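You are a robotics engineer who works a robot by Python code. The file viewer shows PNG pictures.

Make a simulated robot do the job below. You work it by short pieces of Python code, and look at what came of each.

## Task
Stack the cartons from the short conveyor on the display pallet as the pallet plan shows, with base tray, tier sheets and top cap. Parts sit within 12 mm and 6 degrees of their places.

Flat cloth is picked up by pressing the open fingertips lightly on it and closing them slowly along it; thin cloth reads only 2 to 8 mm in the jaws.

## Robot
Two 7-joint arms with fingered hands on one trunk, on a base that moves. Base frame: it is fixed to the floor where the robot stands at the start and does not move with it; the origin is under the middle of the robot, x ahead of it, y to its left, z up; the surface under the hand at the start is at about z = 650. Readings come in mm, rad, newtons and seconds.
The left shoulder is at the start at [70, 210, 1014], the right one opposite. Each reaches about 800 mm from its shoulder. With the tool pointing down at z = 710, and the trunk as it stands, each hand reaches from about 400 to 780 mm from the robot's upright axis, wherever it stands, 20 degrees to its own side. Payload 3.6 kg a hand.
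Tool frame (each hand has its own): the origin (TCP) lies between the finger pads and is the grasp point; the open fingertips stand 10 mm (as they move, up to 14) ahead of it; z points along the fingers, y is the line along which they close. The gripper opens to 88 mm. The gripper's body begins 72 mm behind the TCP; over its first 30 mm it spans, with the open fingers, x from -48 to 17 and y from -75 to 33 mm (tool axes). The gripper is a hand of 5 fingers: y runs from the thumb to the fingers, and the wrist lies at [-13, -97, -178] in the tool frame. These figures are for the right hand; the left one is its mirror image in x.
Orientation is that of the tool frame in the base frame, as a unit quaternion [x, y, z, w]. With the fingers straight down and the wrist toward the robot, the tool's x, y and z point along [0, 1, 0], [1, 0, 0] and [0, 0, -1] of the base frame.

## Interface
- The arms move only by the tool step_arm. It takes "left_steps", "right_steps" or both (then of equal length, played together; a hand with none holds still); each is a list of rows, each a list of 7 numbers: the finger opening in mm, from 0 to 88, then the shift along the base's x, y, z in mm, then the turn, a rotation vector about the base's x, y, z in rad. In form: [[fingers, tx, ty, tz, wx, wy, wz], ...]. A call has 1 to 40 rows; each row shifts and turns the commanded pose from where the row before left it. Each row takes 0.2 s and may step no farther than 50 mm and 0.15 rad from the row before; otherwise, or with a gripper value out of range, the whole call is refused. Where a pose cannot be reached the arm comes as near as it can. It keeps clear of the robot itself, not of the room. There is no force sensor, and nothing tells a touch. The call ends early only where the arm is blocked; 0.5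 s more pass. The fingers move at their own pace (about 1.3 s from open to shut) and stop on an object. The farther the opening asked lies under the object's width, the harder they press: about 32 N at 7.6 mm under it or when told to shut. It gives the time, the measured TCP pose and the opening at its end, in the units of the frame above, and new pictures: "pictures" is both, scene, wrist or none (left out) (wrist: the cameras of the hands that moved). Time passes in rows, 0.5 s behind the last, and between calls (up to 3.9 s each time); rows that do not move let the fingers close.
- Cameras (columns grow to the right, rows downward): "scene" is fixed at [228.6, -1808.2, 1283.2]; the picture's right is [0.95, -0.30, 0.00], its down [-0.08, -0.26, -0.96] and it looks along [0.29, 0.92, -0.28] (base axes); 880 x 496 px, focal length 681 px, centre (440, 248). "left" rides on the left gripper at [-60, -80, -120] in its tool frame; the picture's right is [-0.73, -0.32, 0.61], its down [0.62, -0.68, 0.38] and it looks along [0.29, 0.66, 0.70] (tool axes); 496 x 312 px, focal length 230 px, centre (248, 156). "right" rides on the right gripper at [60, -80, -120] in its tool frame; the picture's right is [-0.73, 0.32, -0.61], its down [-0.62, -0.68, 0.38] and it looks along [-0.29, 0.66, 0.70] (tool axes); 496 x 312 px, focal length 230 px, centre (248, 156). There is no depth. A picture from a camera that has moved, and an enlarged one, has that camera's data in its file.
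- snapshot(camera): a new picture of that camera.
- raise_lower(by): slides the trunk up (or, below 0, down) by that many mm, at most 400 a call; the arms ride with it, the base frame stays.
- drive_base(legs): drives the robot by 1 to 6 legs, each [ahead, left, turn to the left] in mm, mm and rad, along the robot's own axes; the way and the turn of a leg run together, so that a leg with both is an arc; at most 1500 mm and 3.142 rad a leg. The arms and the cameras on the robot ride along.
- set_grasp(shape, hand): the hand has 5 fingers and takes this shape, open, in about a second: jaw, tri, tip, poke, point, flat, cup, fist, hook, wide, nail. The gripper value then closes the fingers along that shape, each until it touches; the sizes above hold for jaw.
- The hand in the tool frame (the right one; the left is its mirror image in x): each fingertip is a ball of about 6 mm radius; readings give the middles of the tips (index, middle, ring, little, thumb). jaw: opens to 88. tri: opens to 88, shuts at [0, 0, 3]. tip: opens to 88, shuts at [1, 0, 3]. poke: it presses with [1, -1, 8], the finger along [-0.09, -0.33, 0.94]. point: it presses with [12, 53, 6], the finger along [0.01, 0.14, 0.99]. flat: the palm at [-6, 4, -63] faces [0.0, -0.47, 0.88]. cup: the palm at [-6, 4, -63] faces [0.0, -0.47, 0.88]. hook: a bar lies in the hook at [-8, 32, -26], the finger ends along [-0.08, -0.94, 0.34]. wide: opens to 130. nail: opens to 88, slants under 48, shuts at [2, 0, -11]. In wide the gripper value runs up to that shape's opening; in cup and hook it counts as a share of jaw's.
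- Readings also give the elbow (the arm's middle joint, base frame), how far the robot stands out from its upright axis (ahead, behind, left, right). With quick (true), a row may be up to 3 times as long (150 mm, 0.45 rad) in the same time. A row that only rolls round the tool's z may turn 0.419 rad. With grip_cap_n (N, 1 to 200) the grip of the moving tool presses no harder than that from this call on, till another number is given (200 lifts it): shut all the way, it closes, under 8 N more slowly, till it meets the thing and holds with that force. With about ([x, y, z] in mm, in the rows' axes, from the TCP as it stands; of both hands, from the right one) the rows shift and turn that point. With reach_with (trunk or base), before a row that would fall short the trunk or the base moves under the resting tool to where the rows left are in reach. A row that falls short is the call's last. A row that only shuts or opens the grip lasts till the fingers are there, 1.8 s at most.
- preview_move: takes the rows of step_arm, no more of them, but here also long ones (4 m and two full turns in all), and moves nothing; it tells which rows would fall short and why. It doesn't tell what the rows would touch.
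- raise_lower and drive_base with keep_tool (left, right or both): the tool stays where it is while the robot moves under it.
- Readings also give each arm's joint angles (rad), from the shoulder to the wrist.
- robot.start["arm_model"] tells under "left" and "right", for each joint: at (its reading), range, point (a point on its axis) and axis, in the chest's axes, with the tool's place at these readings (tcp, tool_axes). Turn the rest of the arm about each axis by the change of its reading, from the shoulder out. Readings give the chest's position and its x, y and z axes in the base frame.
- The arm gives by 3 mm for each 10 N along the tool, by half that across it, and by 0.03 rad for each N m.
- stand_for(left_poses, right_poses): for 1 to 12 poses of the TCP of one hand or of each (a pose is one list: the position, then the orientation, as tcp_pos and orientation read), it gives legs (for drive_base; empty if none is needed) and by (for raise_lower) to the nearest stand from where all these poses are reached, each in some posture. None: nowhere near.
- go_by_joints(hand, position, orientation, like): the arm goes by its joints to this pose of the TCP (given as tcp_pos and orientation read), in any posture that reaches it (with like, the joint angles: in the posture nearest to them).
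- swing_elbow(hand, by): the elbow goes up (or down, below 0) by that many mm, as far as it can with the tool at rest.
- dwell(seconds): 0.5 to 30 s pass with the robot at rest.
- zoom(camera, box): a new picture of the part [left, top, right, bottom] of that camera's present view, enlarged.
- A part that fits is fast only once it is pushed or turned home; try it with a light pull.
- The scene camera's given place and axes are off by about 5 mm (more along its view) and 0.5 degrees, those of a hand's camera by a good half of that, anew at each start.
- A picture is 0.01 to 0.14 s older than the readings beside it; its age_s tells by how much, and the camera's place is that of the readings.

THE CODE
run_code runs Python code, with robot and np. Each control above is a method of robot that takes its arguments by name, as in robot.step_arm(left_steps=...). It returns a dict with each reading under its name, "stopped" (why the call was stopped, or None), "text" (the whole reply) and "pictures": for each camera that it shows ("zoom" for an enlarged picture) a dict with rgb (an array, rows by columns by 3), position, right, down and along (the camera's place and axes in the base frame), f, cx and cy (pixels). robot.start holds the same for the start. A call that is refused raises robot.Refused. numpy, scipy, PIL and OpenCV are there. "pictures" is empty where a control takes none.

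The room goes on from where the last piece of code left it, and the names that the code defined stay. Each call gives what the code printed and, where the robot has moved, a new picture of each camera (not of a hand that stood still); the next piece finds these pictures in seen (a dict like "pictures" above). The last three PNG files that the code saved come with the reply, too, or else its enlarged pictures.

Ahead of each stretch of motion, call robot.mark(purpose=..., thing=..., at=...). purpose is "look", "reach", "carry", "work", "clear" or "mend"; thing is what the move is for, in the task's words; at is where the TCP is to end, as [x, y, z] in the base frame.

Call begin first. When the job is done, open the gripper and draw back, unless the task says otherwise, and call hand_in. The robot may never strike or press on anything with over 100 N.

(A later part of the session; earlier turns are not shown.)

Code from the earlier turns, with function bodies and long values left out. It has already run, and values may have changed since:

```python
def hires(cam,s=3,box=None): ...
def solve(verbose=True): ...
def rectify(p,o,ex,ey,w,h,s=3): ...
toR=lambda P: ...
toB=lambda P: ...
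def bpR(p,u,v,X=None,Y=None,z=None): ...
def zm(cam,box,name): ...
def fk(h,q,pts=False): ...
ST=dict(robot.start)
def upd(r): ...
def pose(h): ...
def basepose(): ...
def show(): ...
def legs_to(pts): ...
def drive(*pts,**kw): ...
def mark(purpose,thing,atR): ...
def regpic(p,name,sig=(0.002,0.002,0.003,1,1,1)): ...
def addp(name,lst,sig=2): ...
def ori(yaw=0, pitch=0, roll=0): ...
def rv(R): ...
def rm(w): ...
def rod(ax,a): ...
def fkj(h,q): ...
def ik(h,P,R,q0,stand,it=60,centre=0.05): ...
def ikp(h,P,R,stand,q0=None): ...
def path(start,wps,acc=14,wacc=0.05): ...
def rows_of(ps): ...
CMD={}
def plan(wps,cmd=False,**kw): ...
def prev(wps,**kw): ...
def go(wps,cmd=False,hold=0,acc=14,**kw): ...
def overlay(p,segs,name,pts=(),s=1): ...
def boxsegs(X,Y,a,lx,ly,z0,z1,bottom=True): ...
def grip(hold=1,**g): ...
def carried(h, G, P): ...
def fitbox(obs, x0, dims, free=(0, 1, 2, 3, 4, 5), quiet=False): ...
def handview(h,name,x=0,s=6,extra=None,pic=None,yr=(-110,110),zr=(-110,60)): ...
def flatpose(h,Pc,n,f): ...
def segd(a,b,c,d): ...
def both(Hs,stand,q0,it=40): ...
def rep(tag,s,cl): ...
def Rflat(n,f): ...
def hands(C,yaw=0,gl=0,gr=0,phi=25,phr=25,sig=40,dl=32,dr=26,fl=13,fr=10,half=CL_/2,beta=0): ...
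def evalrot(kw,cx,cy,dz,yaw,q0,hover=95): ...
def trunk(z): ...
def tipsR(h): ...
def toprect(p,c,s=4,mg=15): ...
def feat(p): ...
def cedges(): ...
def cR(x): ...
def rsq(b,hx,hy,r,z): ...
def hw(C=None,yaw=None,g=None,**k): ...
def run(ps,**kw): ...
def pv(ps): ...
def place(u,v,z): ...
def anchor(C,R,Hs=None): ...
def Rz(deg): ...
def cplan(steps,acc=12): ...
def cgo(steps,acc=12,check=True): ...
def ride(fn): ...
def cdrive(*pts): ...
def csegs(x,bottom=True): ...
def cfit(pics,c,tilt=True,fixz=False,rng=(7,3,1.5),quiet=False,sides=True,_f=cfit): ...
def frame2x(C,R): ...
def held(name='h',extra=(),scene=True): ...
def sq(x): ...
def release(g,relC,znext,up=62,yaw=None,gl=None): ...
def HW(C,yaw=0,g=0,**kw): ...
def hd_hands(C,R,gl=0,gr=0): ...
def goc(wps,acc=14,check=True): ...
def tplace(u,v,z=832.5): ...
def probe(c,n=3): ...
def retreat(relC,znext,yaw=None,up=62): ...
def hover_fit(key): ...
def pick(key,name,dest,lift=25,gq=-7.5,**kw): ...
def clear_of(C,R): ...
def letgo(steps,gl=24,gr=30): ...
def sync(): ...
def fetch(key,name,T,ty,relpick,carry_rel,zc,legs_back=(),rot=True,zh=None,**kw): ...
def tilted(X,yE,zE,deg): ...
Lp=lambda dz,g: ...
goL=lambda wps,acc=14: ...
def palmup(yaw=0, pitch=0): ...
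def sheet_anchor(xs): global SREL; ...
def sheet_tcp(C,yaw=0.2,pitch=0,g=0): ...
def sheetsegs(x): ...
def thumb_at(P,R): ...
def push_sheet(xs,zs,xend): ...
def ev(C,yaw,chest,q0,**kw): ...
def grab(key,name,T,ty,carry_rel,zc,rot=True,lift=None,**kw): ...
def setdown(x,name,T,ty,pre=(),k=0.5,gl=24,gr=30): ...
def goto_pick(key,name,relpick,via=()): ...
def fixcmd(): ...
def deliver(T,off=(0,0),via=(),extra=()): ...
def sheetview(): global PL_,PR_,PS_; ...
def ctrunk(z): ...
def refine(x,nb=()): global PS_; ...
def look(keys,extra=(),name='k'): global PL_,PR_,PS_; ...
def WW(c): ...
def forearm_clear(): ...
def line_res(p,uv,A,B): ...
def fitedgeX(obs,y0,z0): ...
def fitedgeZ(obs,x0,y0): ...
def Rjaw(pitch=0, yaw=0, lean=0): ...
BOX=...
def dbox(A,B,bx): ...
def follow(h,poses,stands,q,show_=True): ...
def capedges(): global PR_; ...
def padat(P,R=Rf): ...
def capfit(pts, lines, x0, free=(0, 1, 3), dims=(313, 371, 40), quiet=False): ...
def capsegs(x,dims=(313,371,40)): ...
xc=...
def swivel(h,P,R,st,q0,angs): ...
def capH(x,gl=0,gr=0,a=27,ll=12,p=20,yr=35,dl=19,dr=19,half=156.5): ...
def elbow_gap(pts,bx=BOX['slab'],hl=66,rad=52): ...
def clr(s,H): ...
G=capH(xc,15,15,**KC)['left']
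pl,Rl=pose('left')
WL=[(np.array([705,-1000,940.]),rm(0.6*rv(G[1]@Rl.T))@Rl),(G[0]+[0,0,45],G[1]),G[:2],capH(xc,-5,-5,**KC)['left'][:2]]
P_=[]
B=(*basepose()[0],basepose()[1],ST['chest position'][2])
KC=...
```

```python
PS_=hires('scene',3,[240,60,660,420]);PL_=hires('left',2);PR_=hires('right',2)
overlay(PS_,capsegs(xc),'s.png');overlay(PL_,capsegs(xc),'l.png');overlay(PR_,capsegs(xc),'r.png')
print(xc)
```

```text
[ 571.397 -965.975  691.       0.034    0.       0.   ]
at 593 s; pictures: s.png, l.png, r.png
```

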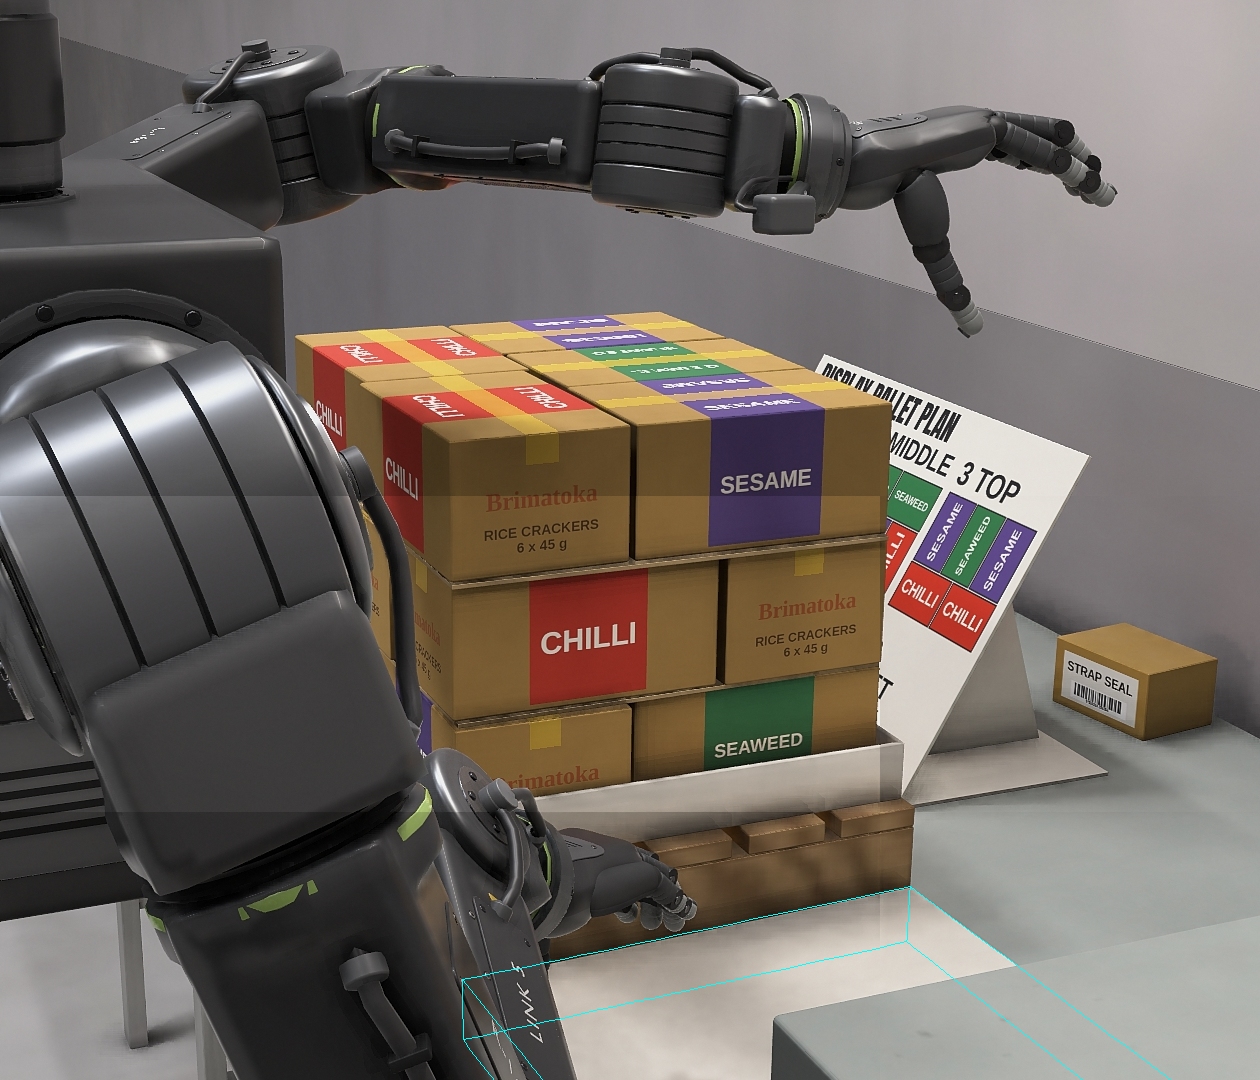

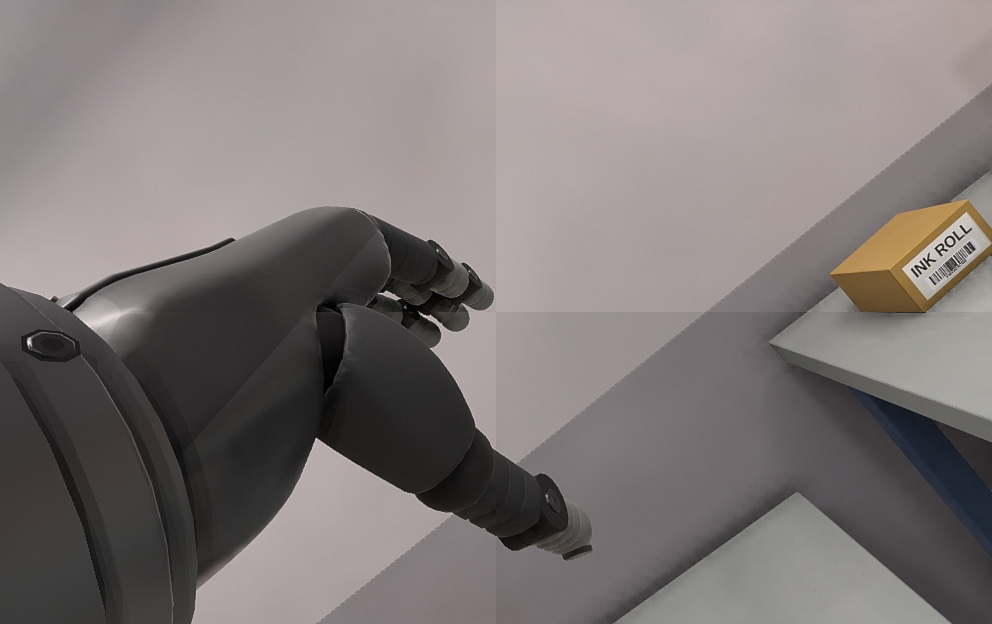

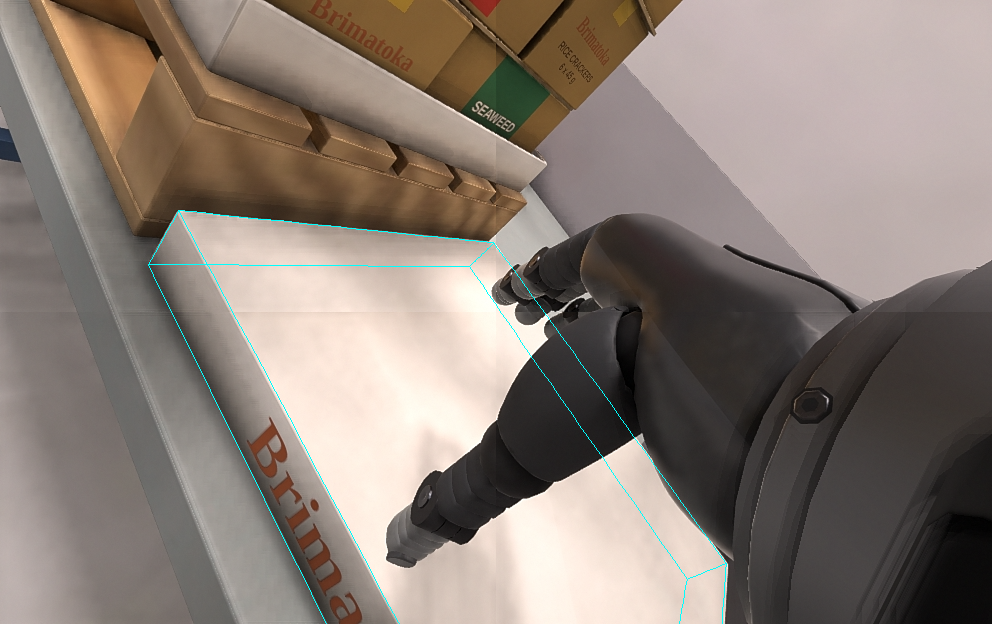

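```python
st=(84.2,-1066.4,0.01,1116.4)
KW=dict(a=22.5,ll=9)
H0=capH(xc,gl=13,gr=13,**KW);print({h:H0[h][0].round(1) for h in H0})
PL0,RL0,_=H0['left']
q=np.array(ST['left_joint angles'])
wl=[dict(left=([775,-985,960],Rjaw(10,-5,4),80),v=40,r=80),dict(left=([752,PL0[1]-15,805],Rjaw(-10,0,8),80),v=35,r=50),dict(left=(PL0+[18,0,55],Rjaw(-19,1.9,9),80),v=25,r=20),dict(left=(PL0,RL0,80),v=12)]
ps=plan(wl);print(len(ps))
q=follow('left',[p['left'][:2] for p in ps[1:]],[st]*len(ps),q)
pv(ps)
```

```text
{'left': array([ 705.7, -973. ,  690.3]), 'right': array([ 430.1, -946.2,  689.1])}
20
[ 680. -934. 1120.] st [   84.2  -1066.4      0.01  1116.4 ] e0/0.00 m0.39 [ 1.8  0.9 -1.7  2.1  0.4 -1.   1.4] elb [ 354. -632. 1171.] {'stack': [173, 167, 215], 'elbowgap': 103}
[ 692. -940. 1100.] st [   84.2  -1066.4      0.01  1116.4 ] e0/0.00 m0.39 [ 1.8  0.8 -1.7  2.   0.5 -1.   1.4] elb [ 366. -643. 1172.] {'stack': [170, 165, 212], 'elbowgap': 100}
[ 710. -950. 1070.] st [   84.2  -1066.4      0.01  1116.4 ] e0/0.00 m0.40 [ 1.8  0.8 -1.7  1.9  0.6 -1.   1.4] elb [ 384. -664. 1173.] {'stack': [166, 162, 210], 'elbowgap': 95}
[ 729. -960. 1037.] st [   84.2  -1066.4      0.01  1116.4 ] e0/0.00 m0.41 [ 1.8  0.7 -1.8  1.8  0.7 -1.   1.3] elb [ 403. -689. 1171.] {'stack': [161, 157, 212], 'elbowgap': 90}
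[ 747. -970. 1004.] st [   84.2  -1066.4      0.01  1116.4 ] e0/0.00 m0.42 [ 1.8  0.5 -1.8  1.6  0.8 -1.   1.2] elb [ 420. -717. 1166.] {'stack': [153, 152, 218], 'elbowgap': 83}
[ 760. -978.  970.] st [   84.2  -1066.4      0.01  1116.4 ] e0/0.00 m0.43 [ 1.7  0.4 -1.8  1.4  0.9 -1.   1.1] elb [ 434. -745. 1157.] {'stack': [144, 145, 225], 'elbowgap': 77}
[ 765. -983.  937.] st [   84.2  -1066.4      0.01  1116.4 ] e0/0.00 m0.42 [ 1.7  0.4 -1.8  1.3  1.  -1.   1.1] elb [ 443. -767. 1144.] {'stack': [135, 136, 230], 'elbowgap': 71}
[ 766. -986.  904.] st [   84.2  -1066.4      0.01  1116.4 ] e0/0.00 m0.41 [ 1.6  0.3 -1.8  1.2  1.1 -1.   1. ] elb [ 450. -787. 1129.] {'stack': [126, 126, 236], 'elbowgap': 60}
[ 762. -987.  870.] st [   84.2  -1066.4      0.01  1116.4 ] e0/0.00 m0.40 [ 1.6  0.2 -1.8  1.1  1.1 -1.   1. ] elb [ 453. -804. 1113.] {'stack': [118, 118, 240], 'elbowgap': 47}
[ 756. -987.  835.] st [   84.2  -1066.4      0.01  1116.4 ] e0/0.00 m0.39 [ 1.5  0.2 -1.9  1.   1.2 -1.   0.9] elb [ 455. -823. 1096.] {'stack': [114, 114, 242], 'elbowgap': 36}
[ 750. -986.  805.] st [   84.2  -1066.4      0.01  1116.4 ] e0/0.00 m0.38 [ 1.5  0.1 -1.9  0.9  1.2 -1.   0.9] elb [ 455. -839. 1080.] {'stack': [115, 115, 240], 'elbowgap': 32}
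[ 741. -982.  783.] st [   84.2  -1066.4      0.01  1116.4 ] e0/0.00 m0.37 [ 1.4  0.1 -1.9  0.8  1.3 -1.   0.8] elb [ 454. -849. 1068.] {'stack': [116, 116, 235], 'elbowgap': 33}
[ 731. -977.  760.] st [   84.2  -1066.4      0.01  1116.4 ] e0/0.00 m0.37 [ 1.4  0.1 -1.9  0.7  1.3 -1.   0.8] elb [ 452. -856. 1056.] {'stack': [118, 118, 229], 'elbowgap': 37}
[ 724. -974.  744.] st [   84.2  -1066.4      0.01  1116.4 ] e0/0.00 m0.37 [ 1.4  0.1 -1.9  0.7  1.4 -1.   0.8] elb [ 450. -863. 1047.] {'stack': [120, 120, 226], 'elbowgap': 43}
[ 720. -973.  733.] st [   84.2  -1066.4      0.01  1116.4 ] e0/0.00 m0.38 [ 1.4  0.  -1.9  0.6  1.4 -1.   0.8] elb [ 448. -868. 1041.] {'stack': [123, 123, 225], 'elbowgap': 47}
[ 716. -973.  722.] st [   84.2  -1066.4      0.01  1116.4 ] e0/0.00 m0.39 [ 1.3  0.  -2.   0.6  1.4 -1.   0.7] elb [ 446. -873. 1033.] {'stack': [127, 127, 224], 'elbowgap': 52}
[ 712. -973.  710.] st [   84.2  -1066.4      0.01  1116.4 ] e0/0.00 m0.39 [ 1.3  0.  -2.   0.5  1.4 -1.   0.7] elb [ 443. -879. 1025.] {'stack': [131, 132, 224], 'elbowgap': 59}
[ 708. -973.  699.] st [   84.2  -1066.4      0.01  1116.4 ] e0/0.00 m0.38 [ 1.3 -0.  -1.9  0.5  1.4 -1.   0.7] elb [ 439. -887. 1017.] {'stack': [137, 139, 224], 'elbowgap': 67}
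[ 706. -973.  690.] st [   84.2  -1066.4      0.01  1116.4 ] e0/0.00 m0.35 [ 1.2 -0.1 -1.9  0.4  1.4 -1.   0.6] elb [ 436. -895. 1009.] {'stack': [143, 147, 224], 'elbowgap': 76}
at 593 s; pictures: scene
```

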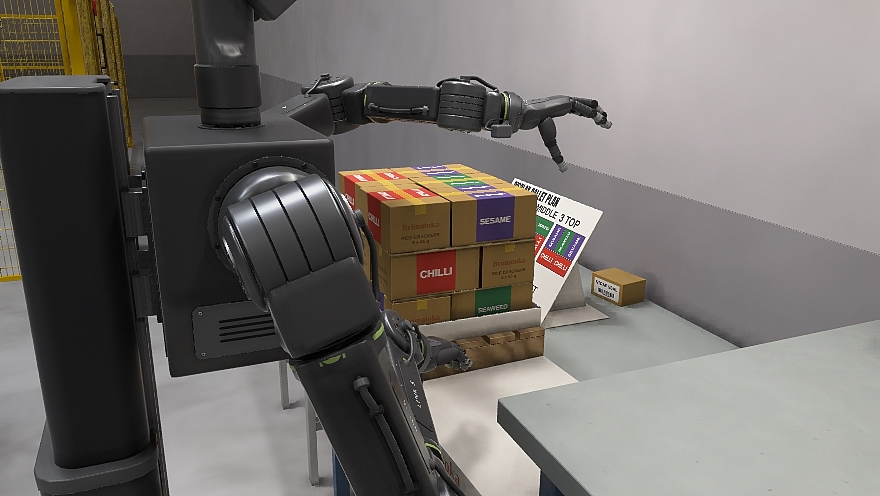

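```python
mark('reach','top cap',PL0)
go([dict(left=([775,-985,960],Rjaw(10,-5,4),80),v=40,r=80),dict(left=([764,-987,880],Rjaw(0,-2.5,6),80),v=35)])
show()
def clrnow():
    b,a=basepose();st=(b[0],b[1],a,ST['chest position'][2]);out={}
    for h in('left','right'):
        P,R=pose(h);s=ik(h,P,R,ST[h+'_joint angles'],st,it=3,centre=0);print(h,'elb',s['pts'][3].round(0),clr({h:s},{h:(P,R)})[h])
    return st
st=clrnow()
```

```text
left rows 10 at [ 761.6 -985.6  880.5] off [-2.4  1.4  0.5] [ 0.     0.001 -0.003] open 77.6
t 595.5 base [   84.1 -1066.4] 0.01 chest z 1116.5 stopped None
  left [ 761.6 -985.6  880.5] y [ 0.999 -0.046 -0.001] z [ 0.004  0.104 -0.995] open 77.6 elb [ 455. -789. 1113.] q [ 1.59  0.3  -1.8   1.18  1.06 -1.04  1.01]
  right [ 425.9 -939.7  767.8] y [0.766 0.54  0.348] z [ 0.285  0.199 -0.938] open 88.2 elb [  255. -1320.   826.] q [ 0.3   0.23 -1.3   2.08 -0.34 -1.2   0.82]
left elb [ 451. -794. 1113.] {'stack': [114, 114, 238], 'elbowgap': 43}
right elb [  256. -1317.   829.] {'stack': [587, 308, 191], 'slab': [171, 139, 155], 'elbowgap': 89}
at 596 s; pictures: scene, left
```

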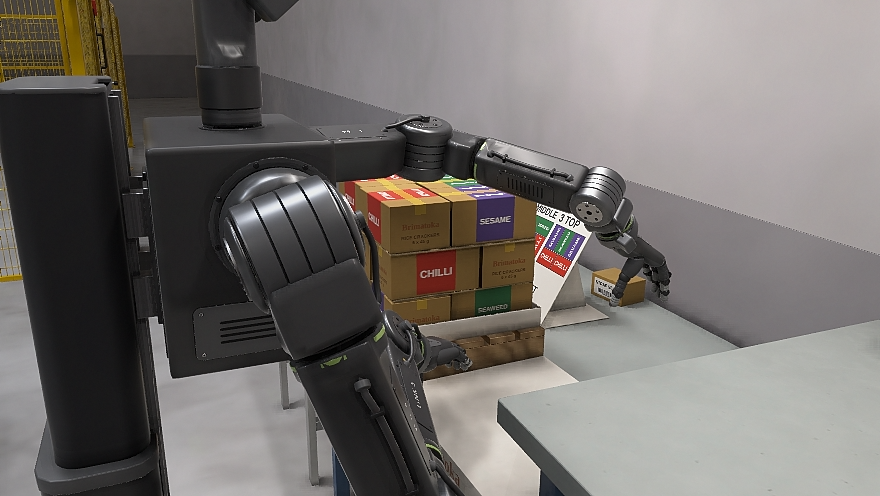

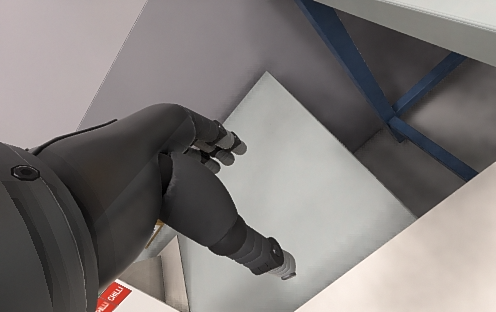

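```python
q=np.array(ST['left_joint angles'])
wl=[dict(left=([754,PL0[1]-15,805],Rjaw(-10,0,8),80),v=30,r=50),dict(left=(PL0+[19,0,55],Rjaw(-19,1.9,9),80),v=25,r=20)]
ps=plan(wl);print(len(ps))
q=follow('left',[p['left'][:2] for p in ps[1:]],[st]*len(ps),q)
pv(ps)
PS_=hires('scene',4,[340,90,560,214]);overlay(PS_,[],'s.png')
PL_=hires('left',2);overlay(PL_,capsegs(xc),'l.png')
```

```text
8
[ 761. -986.  871.] st [   84.15 -1066.4      0.01  1116.5 ] e0/0.00 m0.39 [ 1.6  0.3 -1.8  1.1  1.1 -1.   1. ] elb [ 452. -800. 1111.] {'stack': [114, 114, 239], 'elbowgap': 42}
[ 758. -987.  848.] st [   84.15 -1066.4      0.01  1116.5 ] e0/0.00 m0.38 [ 1.5  0.2 -1.8  1.   1.1 -1.   0.9] elb [ 454. -814. 1100.] {'stack': [112, 112, 241], 'elbowgap': 36}
[ 754. -987.  819.] st [   84.15 -1066.4      0.01  1116.5 ] e0/0.00 m0.38 [ 1.5  0.2 -1.9  0.9  1.2 -1.   0.9] elb [ 455. -833. 1085.] {'stack': [113, 113, 242], 'elbowgap': 31}
[ 748. -984.  795.] st [   84.15 -1066.4      0.01  1116.5 ] e0/0.00 m0.38 [ 1.5  0.1 -1.9  0.8  1.3 -1.   0.8] elb [ 454. -846. 1072.] {'stack': [116, 116, 238], 'elbowgap': 33}
[ 738. -980.  773.] st [   84.15 -1066.4      0.01  1116.5 ] e0/0.00 m0.37 [ 1.4  0.1 -1.9  0.7  1.3 -1.   0.8] elb [ 452. -854. 1061.] {'stack': [118, 118, 233], 'elbowgap': 37}
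[ 729. -975.  754.] st [   84.15 -1066.4      0.01  1116.5 ] e0/0.00 m0.36 [ 1.4  0.1 -1.9  0.7  1.4 -1.   0.8] elb [ 450. -861. 1051.] {'stack': [120, 120, 227], 'elbowgap': 42}
[ 725. -973.  745.] st [   84.15 -1066.4      0.01  1116.5 ] e0/0.00 m0.37 [ 1.4  0.  -1.9  0.6  1.4 -1.   0.8] elb [ 449. -865. 1047.] {'stack': [122, 122, 225], 'elbowgap': 45}
at 596 s; pictures: scene, s.png, l.png
```

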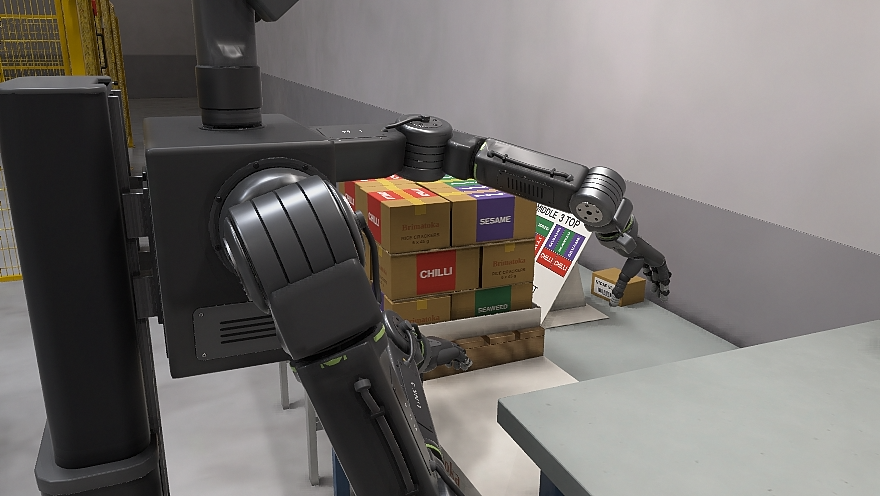

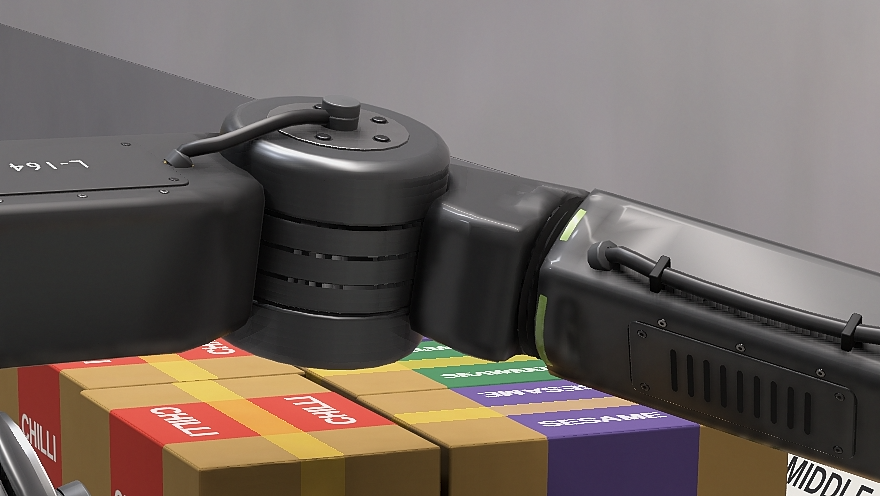

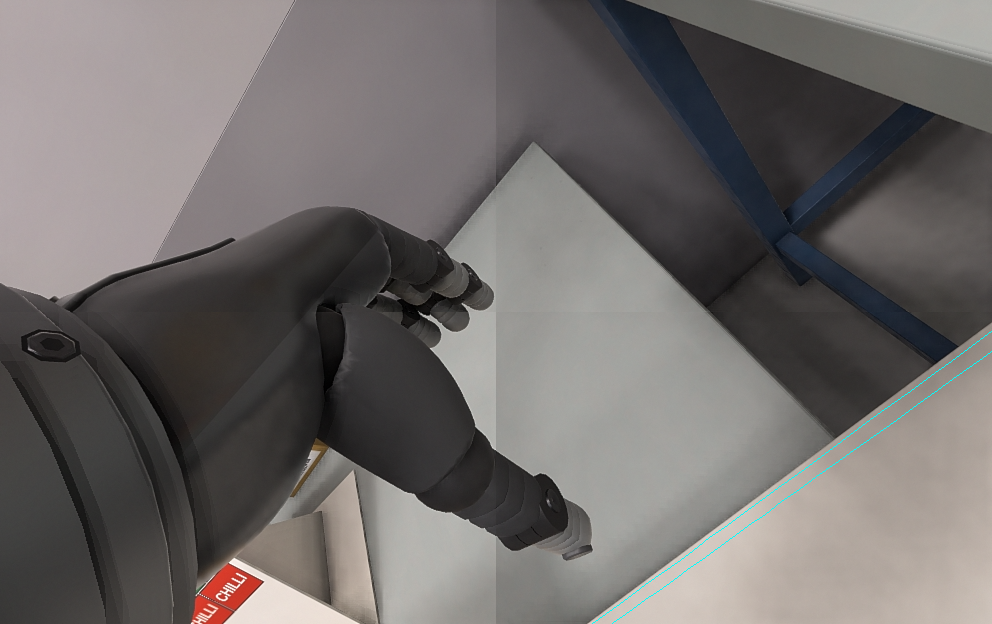

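```python
PLa=PL_
go(wl);st=clrnow();show()
PL_=hires('left',2);overlay(PL_,capsegs(xc),'l.png')
PS_=hires('scene',4,[400,200,660,420]);overlay(PS_,capsegs(xc),'s.png',pts=list(tipsR('left'))+list(tipsR('right')))
print(tipsR('left').round(1),tipsR('right').round(1))
```

```text
left rows 7 at [ 726.3 -972.4  745. ] off [ 1.7  0.5 -0.3] [ 0.003  0.    -0.001] open 77.6
left elb [ 447. -865. 1037.] {'stack': [120, 120, 224], 'elbowgap': 53}
right elb [  256. -1317.   829.] {'stack': [587, 308, 191], 'slab': [171, 139, 155], 'elbowgap': 89}
t 597.4 base [   84.1 -1066.4] 0.01 chest z 1116.6 stopped None
  left [ 726.3 -972.4  745. ] y [ 0.943  0.082 -0.321] z [-0.33   0.14  -0.934] open 77.6 elb [ 454. -851. 1043.] q [ 1.34  0.09 -1.79  0.73  1.24 -1.11  0.8 ]
  right [ 425.9 -939.8  767.8] y [0.766 0.54  0.348] z [ 0.285  0.199 -0.938] open 88.2 elb [  255. -1320.   826.] q [ 0.3   0.23 -1.3   2.08 -0.34 -1.2   0.82]
[[ 767.4 -973.5  726.6]
 [ 768.8 -959.4  729.5]
 [ 768.6 -946.4  734.1]
 [ 771.8 -935.8  749.8]
 [ 681.7 -976.9  758.2]] [[ 461.5 -908.5  782.5]
 [ 470.8 -919.1  782. ]
 [ 479.2 -931.8  785.5]
 [ 477.9 -947.   799.2]
 [ 387.9 -966.5  748.4]]
at 597 s; pictures: scene, left, l.png, s.png
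```

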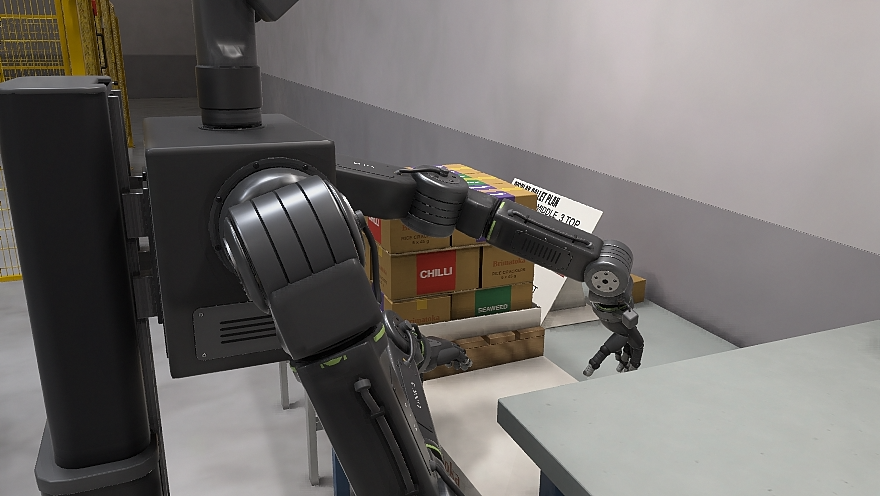

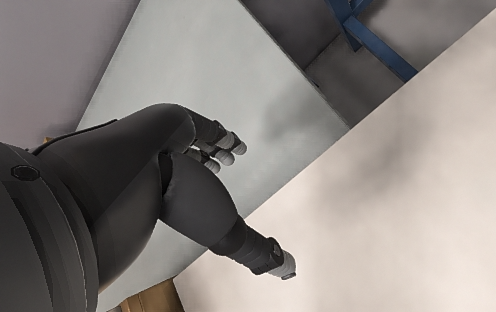

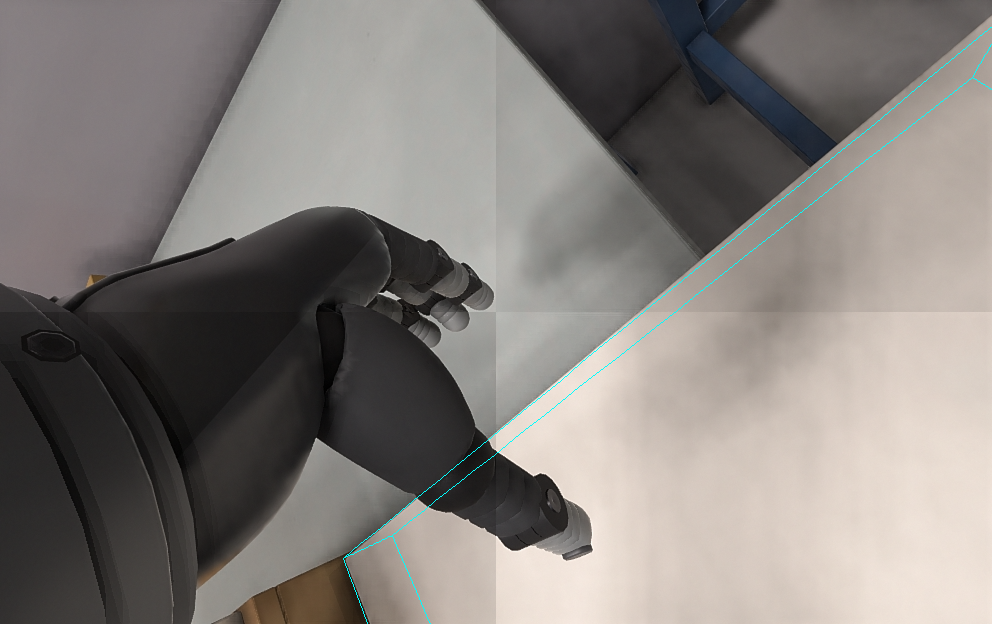

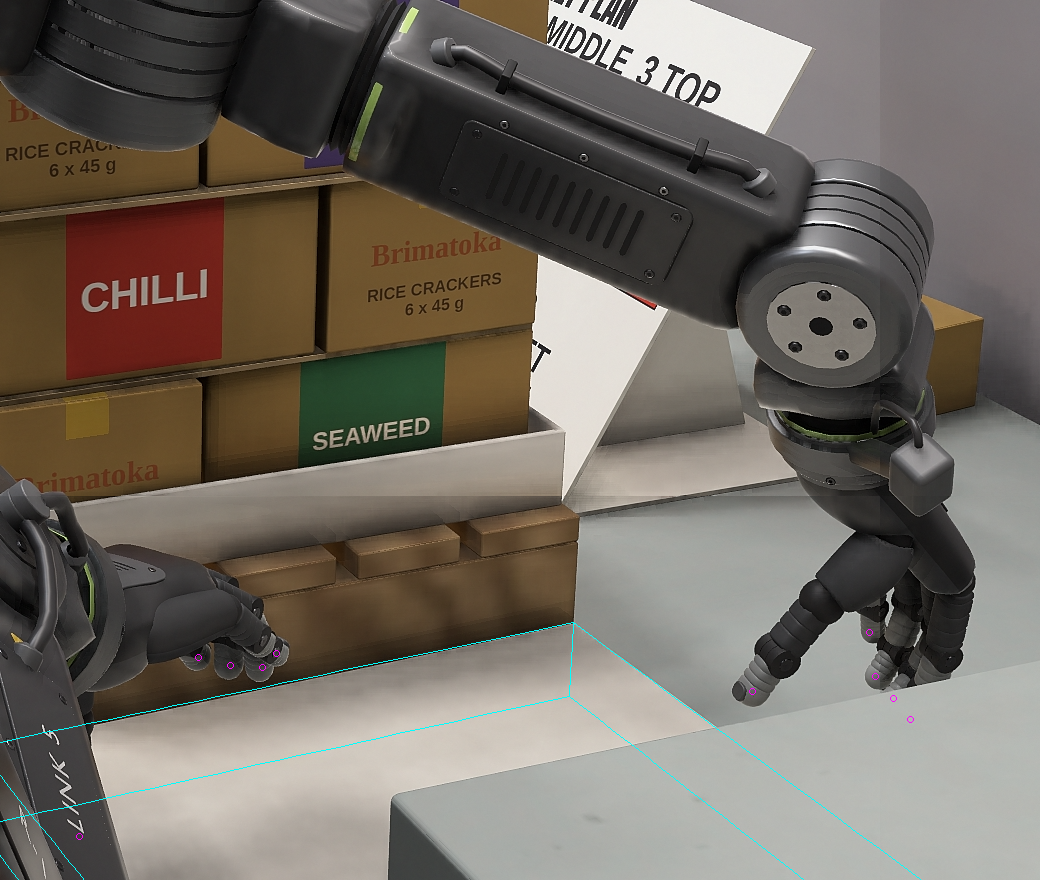

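```python
xc[0]+=0.7
H0=capH(xc,gl=12,gr=12,**KW)
wl=[dict(left=H0['left'],right=H0['right'],v=20)]
ps=plan(wl);print(len(ps))
follow('right',[p['right'][:2] for p in ps[1::2]],[st]*len(ps),np.array(ST['right_joint angles']))
if pv(ps):
    mark('reach','top cap',H0['left'][0])
    go(wl);st=clrnow();show()
    PL_=hires('left',2);overlay(PL_,capsegs(xc),'l.png');PR_=hires('right',2);overlay(PR_,capsegs(xc),'r.png')
    PS_=hires('scene',4,[400,250,660,450]);overlay(PS_,capsegs(xc),'s.png',pts=list(tipsR('left'))+list(tipsR('right')))
    print(tipsR('left').round(1),tipsR('right').round(1))
```

```text
6
[ 427. -941.  758.] st [   84.15 -1066.4      0.01  1116.6 ] e0/0.00 m0.27 [ 0.3  0.2 -1.2  2.  -0.3 -1.1  0.8] elb [  240. -1315.   824.] {'stack': [589, 309, 192], 'slab': [188, 141, 153], 'elbowgap': 107}
[ 430. -944.  719.] st [   84.15 -1066.4      0.01  1116.6 ] e0/0.00 m0.41 [ 0.2  0.2 -1.3  1.9 -0.4 -1.   0.8] elb [  233. -1323.   823.] {'stack': [592, 312, 195], 'slab': [195, 135, 146], 'elbowgap': 114}
[ 432. -946.  689.] st [   84.15 -1066.4      0.01  1116.6 ] e0/0.00 m0.50 [ 0.2  0.3 -1.3  1.8 -0.4 -0.9  0.9] elb [  229. -1326.   822.] {'stack': [593, 314, 198], 'slab': [199, 132, 141], 'elbowgap': 118}
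  left rows 5 at [ 706.2 -972.6  690.1] off [ 0.9  0.4 -0.2] [ 0.003 -0.004  0.004] open 77.6
  right rows 5 at [ 431.3 -947.4  689.3] off [-0.5 -1.2  0.2] [ 0.001 -0.004  0.002] open 80.3
left elb [ 433. -895. 1004.] {'stack': [143, 146, 224], 'elbowgap': 84}
right elb [  239. -1331.   826.] {'stack': [593, 316, 199], 'slab': [188, 130, 141], 'elbowgap': 108}
t 599.8 base [   84.1 -1066.4] 0.01 chest z 1116.5 stopped None
  left [ 706.2 -972.6  690.1] y [ 0.922  0.096 -0.374] z [-0.384  0.132 -0.914] open 77.6 elb [ 446. -871. 1007.] q [ 1.23  0.03 -1.78  0.58  1.23 -1.06  0.74]
  right [ 431.3 -947.4  689.3] y [0.748 0.566 0.345] z [ 0.277  0.207 -0.938] open 80.3 elb [  241. -1334.   827.] q [ 0.25  0.28 -1.3   1.87 -0.42 -0.93  0.91]
[[ 746.2 -973.1  669.4]
 [ 747.5 -959.   672.2]
 [ 747.4 -946.   676.8]
 [ 751.3 -935.4  692.3]
 [ 662.5 -977.7  705.8]] [[ 461.3 -918.8  700.5]
 [ 471.9 -927.2  701.9]
 [ 481.  -939.3  706.5]
 [ 481.5 -953.5  717.3]
 [ 397.8 -973.1  671.4]]
at 600 s; pictures: scene, right, left, l.png, r.png, s.png
```

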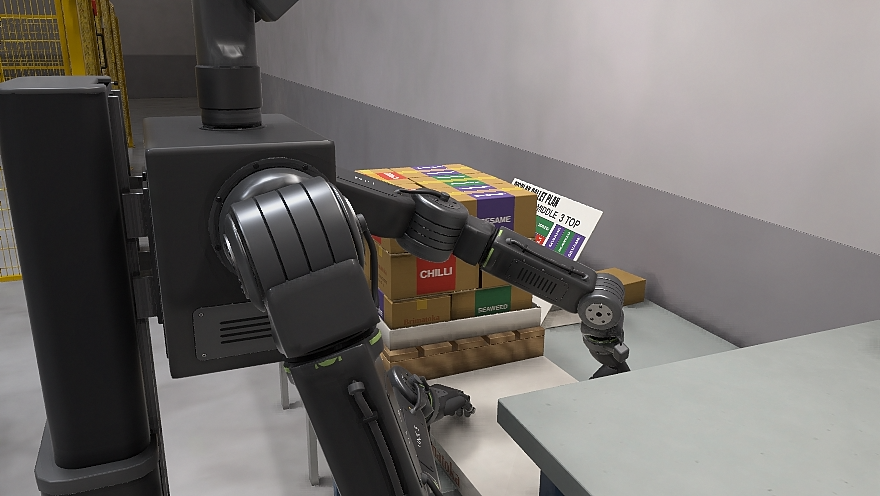

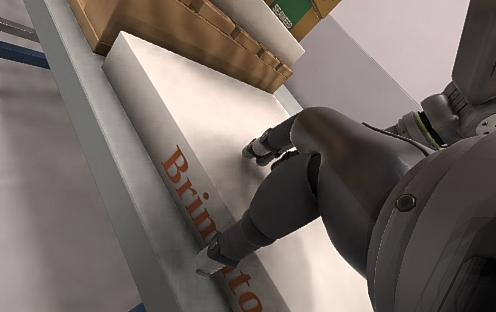

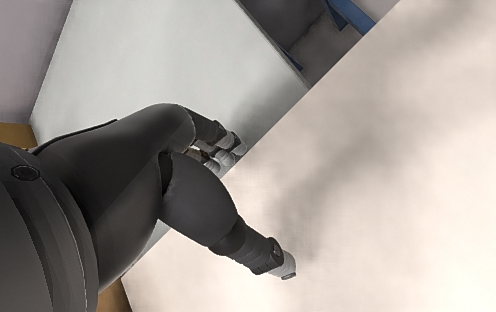

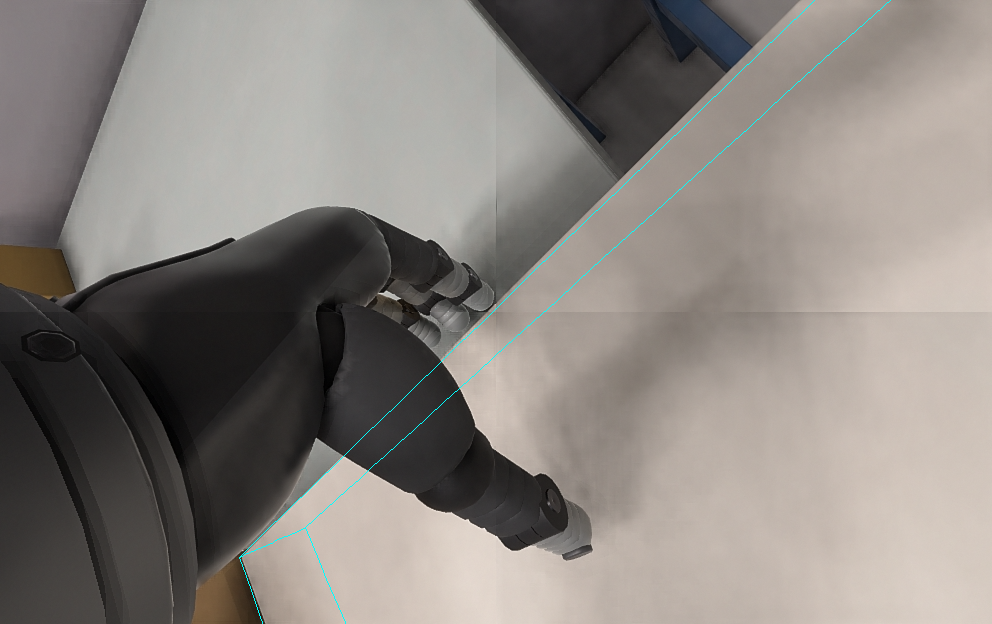

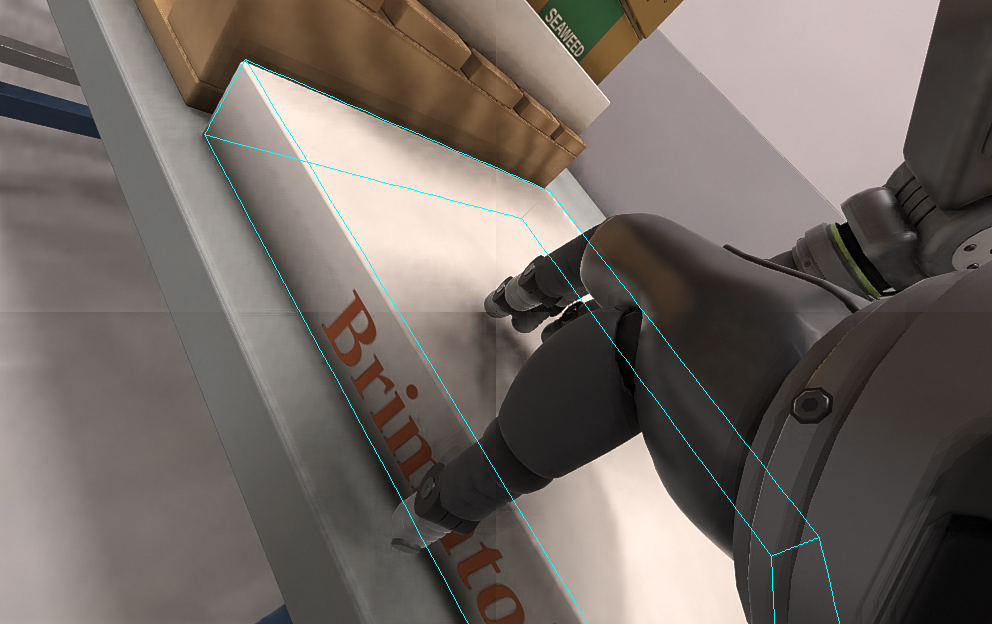

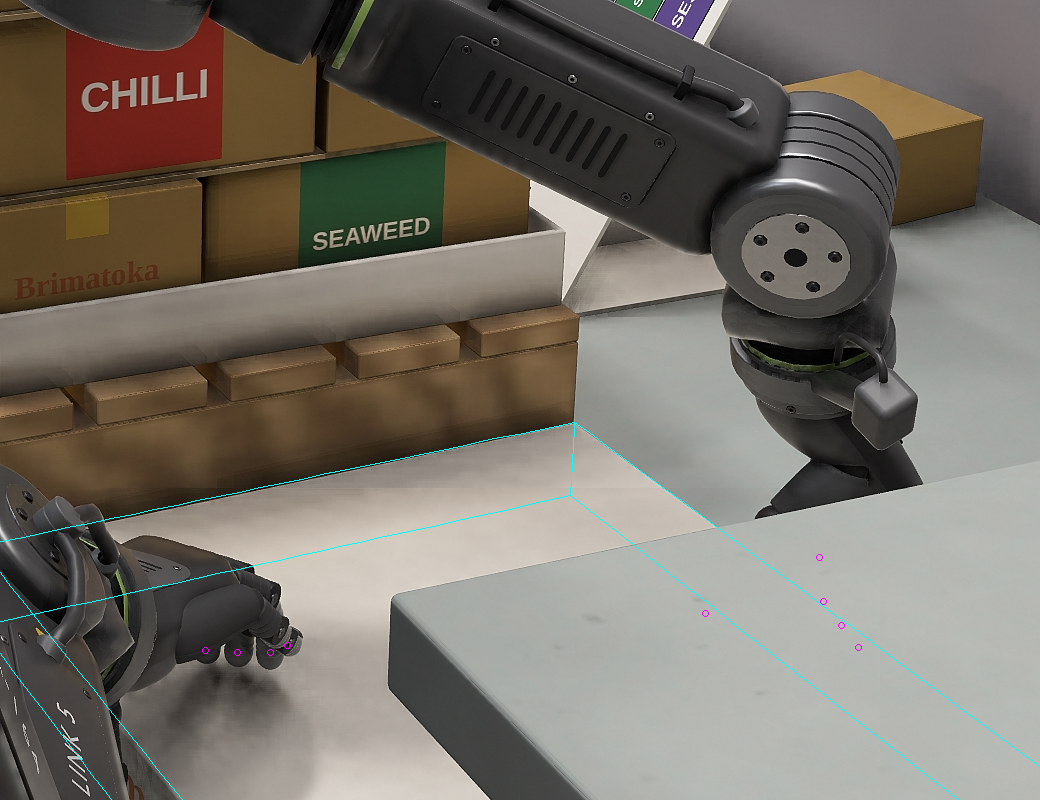

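```python
T0={h:np.array(ST[h+'_fingertips']) for h in('left','right')}
def capG(x,gl,gr,yl=3.5):
    H=capH(x,gl=gl,gr=gr,**KW);P,R,g=H['left'];c=P+R@[8.5,46,2.5];Q=rm(cR(np.r_[x,0,0,0][:6])[:,2]*np.radians(yl))
    H['left']=(c+Q@(P-c),Q@R,g);return H
def gstat():
    for h in('left','right'):
        P,R=pose(h);print(h,'off',(P-CMD[h][0]).round(1),rv(R@CMD[h][1].T).round(3),'open',ST[h+'_opening'],'dtips',(np.array(ST[h+'_fingertips'])-T0[h]).round(1).tolist())
    print(tipsR('left')[:3].round(1).tolist(),tipsR('right')[4].round(1),'span',(tipsR('left')[:3].mean(0)-tipsR('right')[4]).round(1))
H1=capG(xc,0,0);H2=capG(xc,-4,-4)
mark('reach','top cap',H2['left'][0])
go([dict(**H1,v=5,r=2),dict(**H2,v=2)],cmd=True,hold=2);gstat()
PL_=hires('left',2);overlay(PL_,capsegs(xc),'l.png');PR_=hires('right',2);overlay(PR_,capsegs(xc),'r.png')
```

```text
left rows 9 at [ 692.1 -976.6  691.3] off [ 1.9 -0.6  1. ] [ 0.004 -0.006  0.001] open 78.9
  right rows 9 at [ 448.1 -945.3  689.4] off [0.2 0.4 0.3] [ 0.003 -0.    -0.002] open 82.7
left off [ 1.9 -0.6  1. ] [ 0.004 -0.006  0.001] open 78.9 dtips [[0.1, 2.7, -0.6], [-0.7, 2.5, 1.4], [0.5, 2.7, 1.3], [0.0, 0.0, 0.0], [0.0, 0.0, 0.0]]
right off [0.2 0.4 0.3] [ 0.003 -0.    -0.002] open 82.7 dtips [[0.0, 0.0, 0.0], [0.0, 0.0, 0.0], [0.0, 0.0, 0.0], [-0.2, 0.4, 0.1], [2.1, -3.3, 0.1]]
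[[734.8, -974.3, 670.2], [734.4, -960.8, 671.2], [733.6, -946.6, 676.0]] [ 410.7 -971.   670.4] span [323.6  10.4   2.1]
at 602 s; pictures: scene, right, left, l.png, r.png
```

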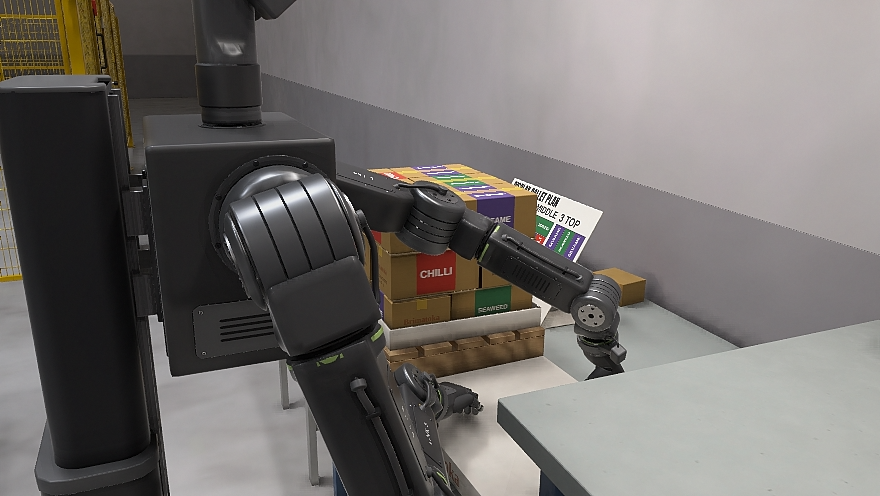

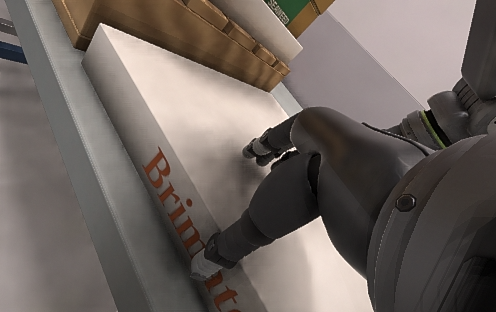

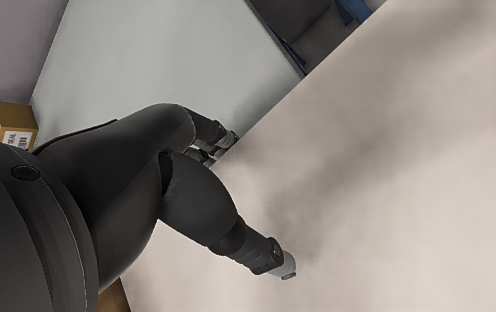

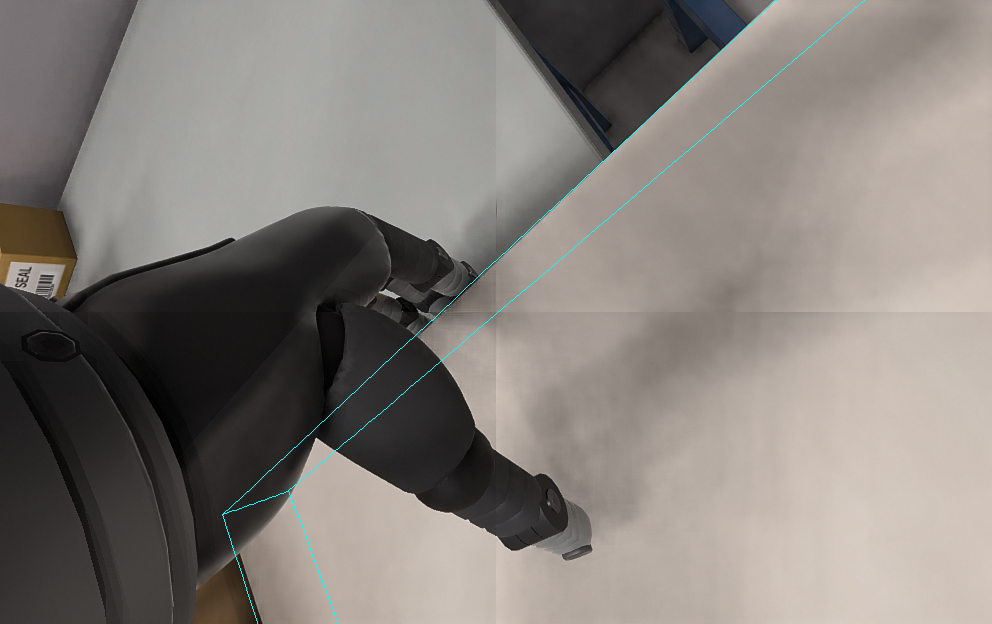

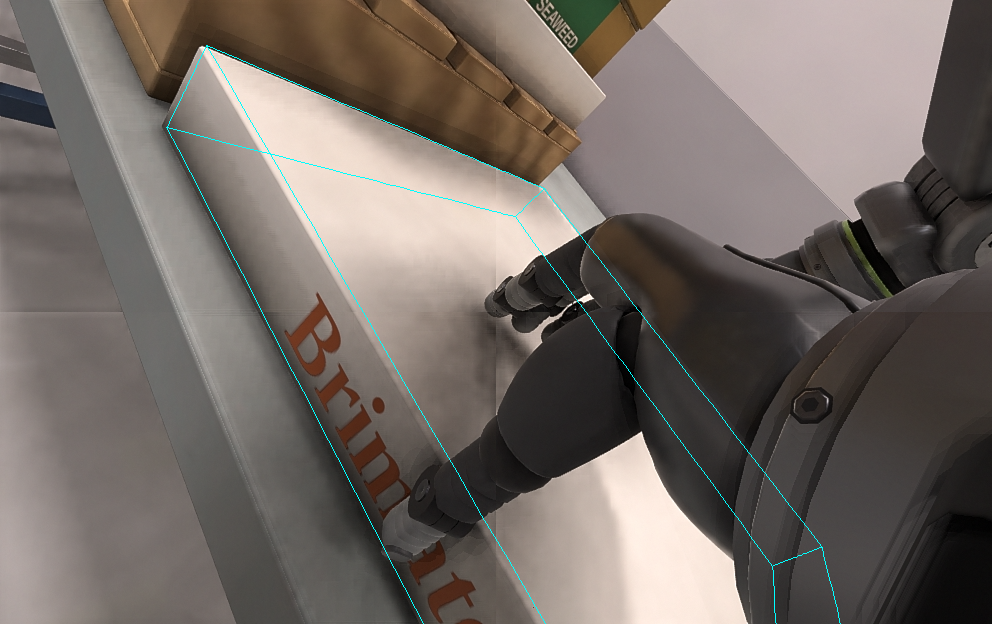

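```python
G=-6.5
H3=capG(xc,G,G);x1=xc.copy();x1[2]+=15
mark('carry','top cap',capG([564.5,-568,1012.5,0.0035],G,G)['left'][0])
go([dict(**H3,v=1.5)],cmd=True,hold=3);gstat()
go([dict(**capG(x1,G,G),v=3)],cmd=True,acc=1.5);gstat()
PL_=hires('left',2);overlay(PL_,capsegs(x1),'l.png');PR_=hires('right',2);overlay(PR_,capsegs(x1),'r.png')
PS_=hires('scene',4,[400,290,660,490]);overlay(PS_,capsegs(x1),'s.png')
```

```text
left rows 5 at [ 691.7 -975.2  691.7] off [3.9 0.9 1.4] [ 0.004 -0.011  0.   ] open 80.0
  right rows 5 at [ 446.2 -944.6  688.5] off [-4.1  1.  -0.6] [ 0.001  0.004 -0.005] open 80.1
left off [3.9 0.9 1.4] [ 0.004 -0.011  0.   ] open 80.0 dtips [[0.3, 1.7, -0.8], [-0.4, 1.2, 0.9], [0.5, 1.2, 0.7], [0.0, 0.0, 0.0], [0.0, 0.0, 0.0]]
right off [-4.1  1.  -0.6] [ 0.001  0.004 -0.005] open 80.1 dtips [[0.3, 1.7, 0.6], [0.0, 0.0, 0.0], [0.0, 0.0, 0.0], [-1.0, 1.1, -0.2], [1.5, -2.9, -0.7]]
[[733.6, -972.9, 671.4], [733.0, -959.4, 672.8], [732.1, -945.5, 677.7]] [ 409.1 -970.6  670.6] span [323.8  11.3   3.4]
  left rows 5 at [ 693.4 -975.9  708.3] off [5.7 0.2 3. ] [ 0.004 -0.017 -0.004] open 79.0
  right rows 5 at [ 446.7 -944.   704.9] off [-3.7  1.5  0.8] [ 0.001  0.004 -0.005] open 81.8
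left off [5.7 0.2 3. ] [ 0.004 -0.017 -0.004] open 79.0 dtips [[0.5, 2.8, -0.7], [0.3, 2.2, 0.7], [0.5, 1.2, 0.7], [0.0, 0.0, 0.0], [0.0, 0.0, 0.0]]
right off [-3.7  1.5  0.8] [ 0.001  0.004 -0.005] open 81.8 dtips [[0.3, 1.7, 0.6], [0.0, 0.0, 0.0], [0.0, 0.0, 0.0], [-1.0, 1.1, -0.2], [0.9, -0.9, 0.3]]
[[736.4, -973.4, 687.8], [735.9, -959.4, 689.5], [734.1, -946.4, 694.5]] [ 411.7 -969.2  686.7] span [323.8   9.5   3.9]
at 606 s; pictures: scene, right, left, l.png, r.png, s.png
```

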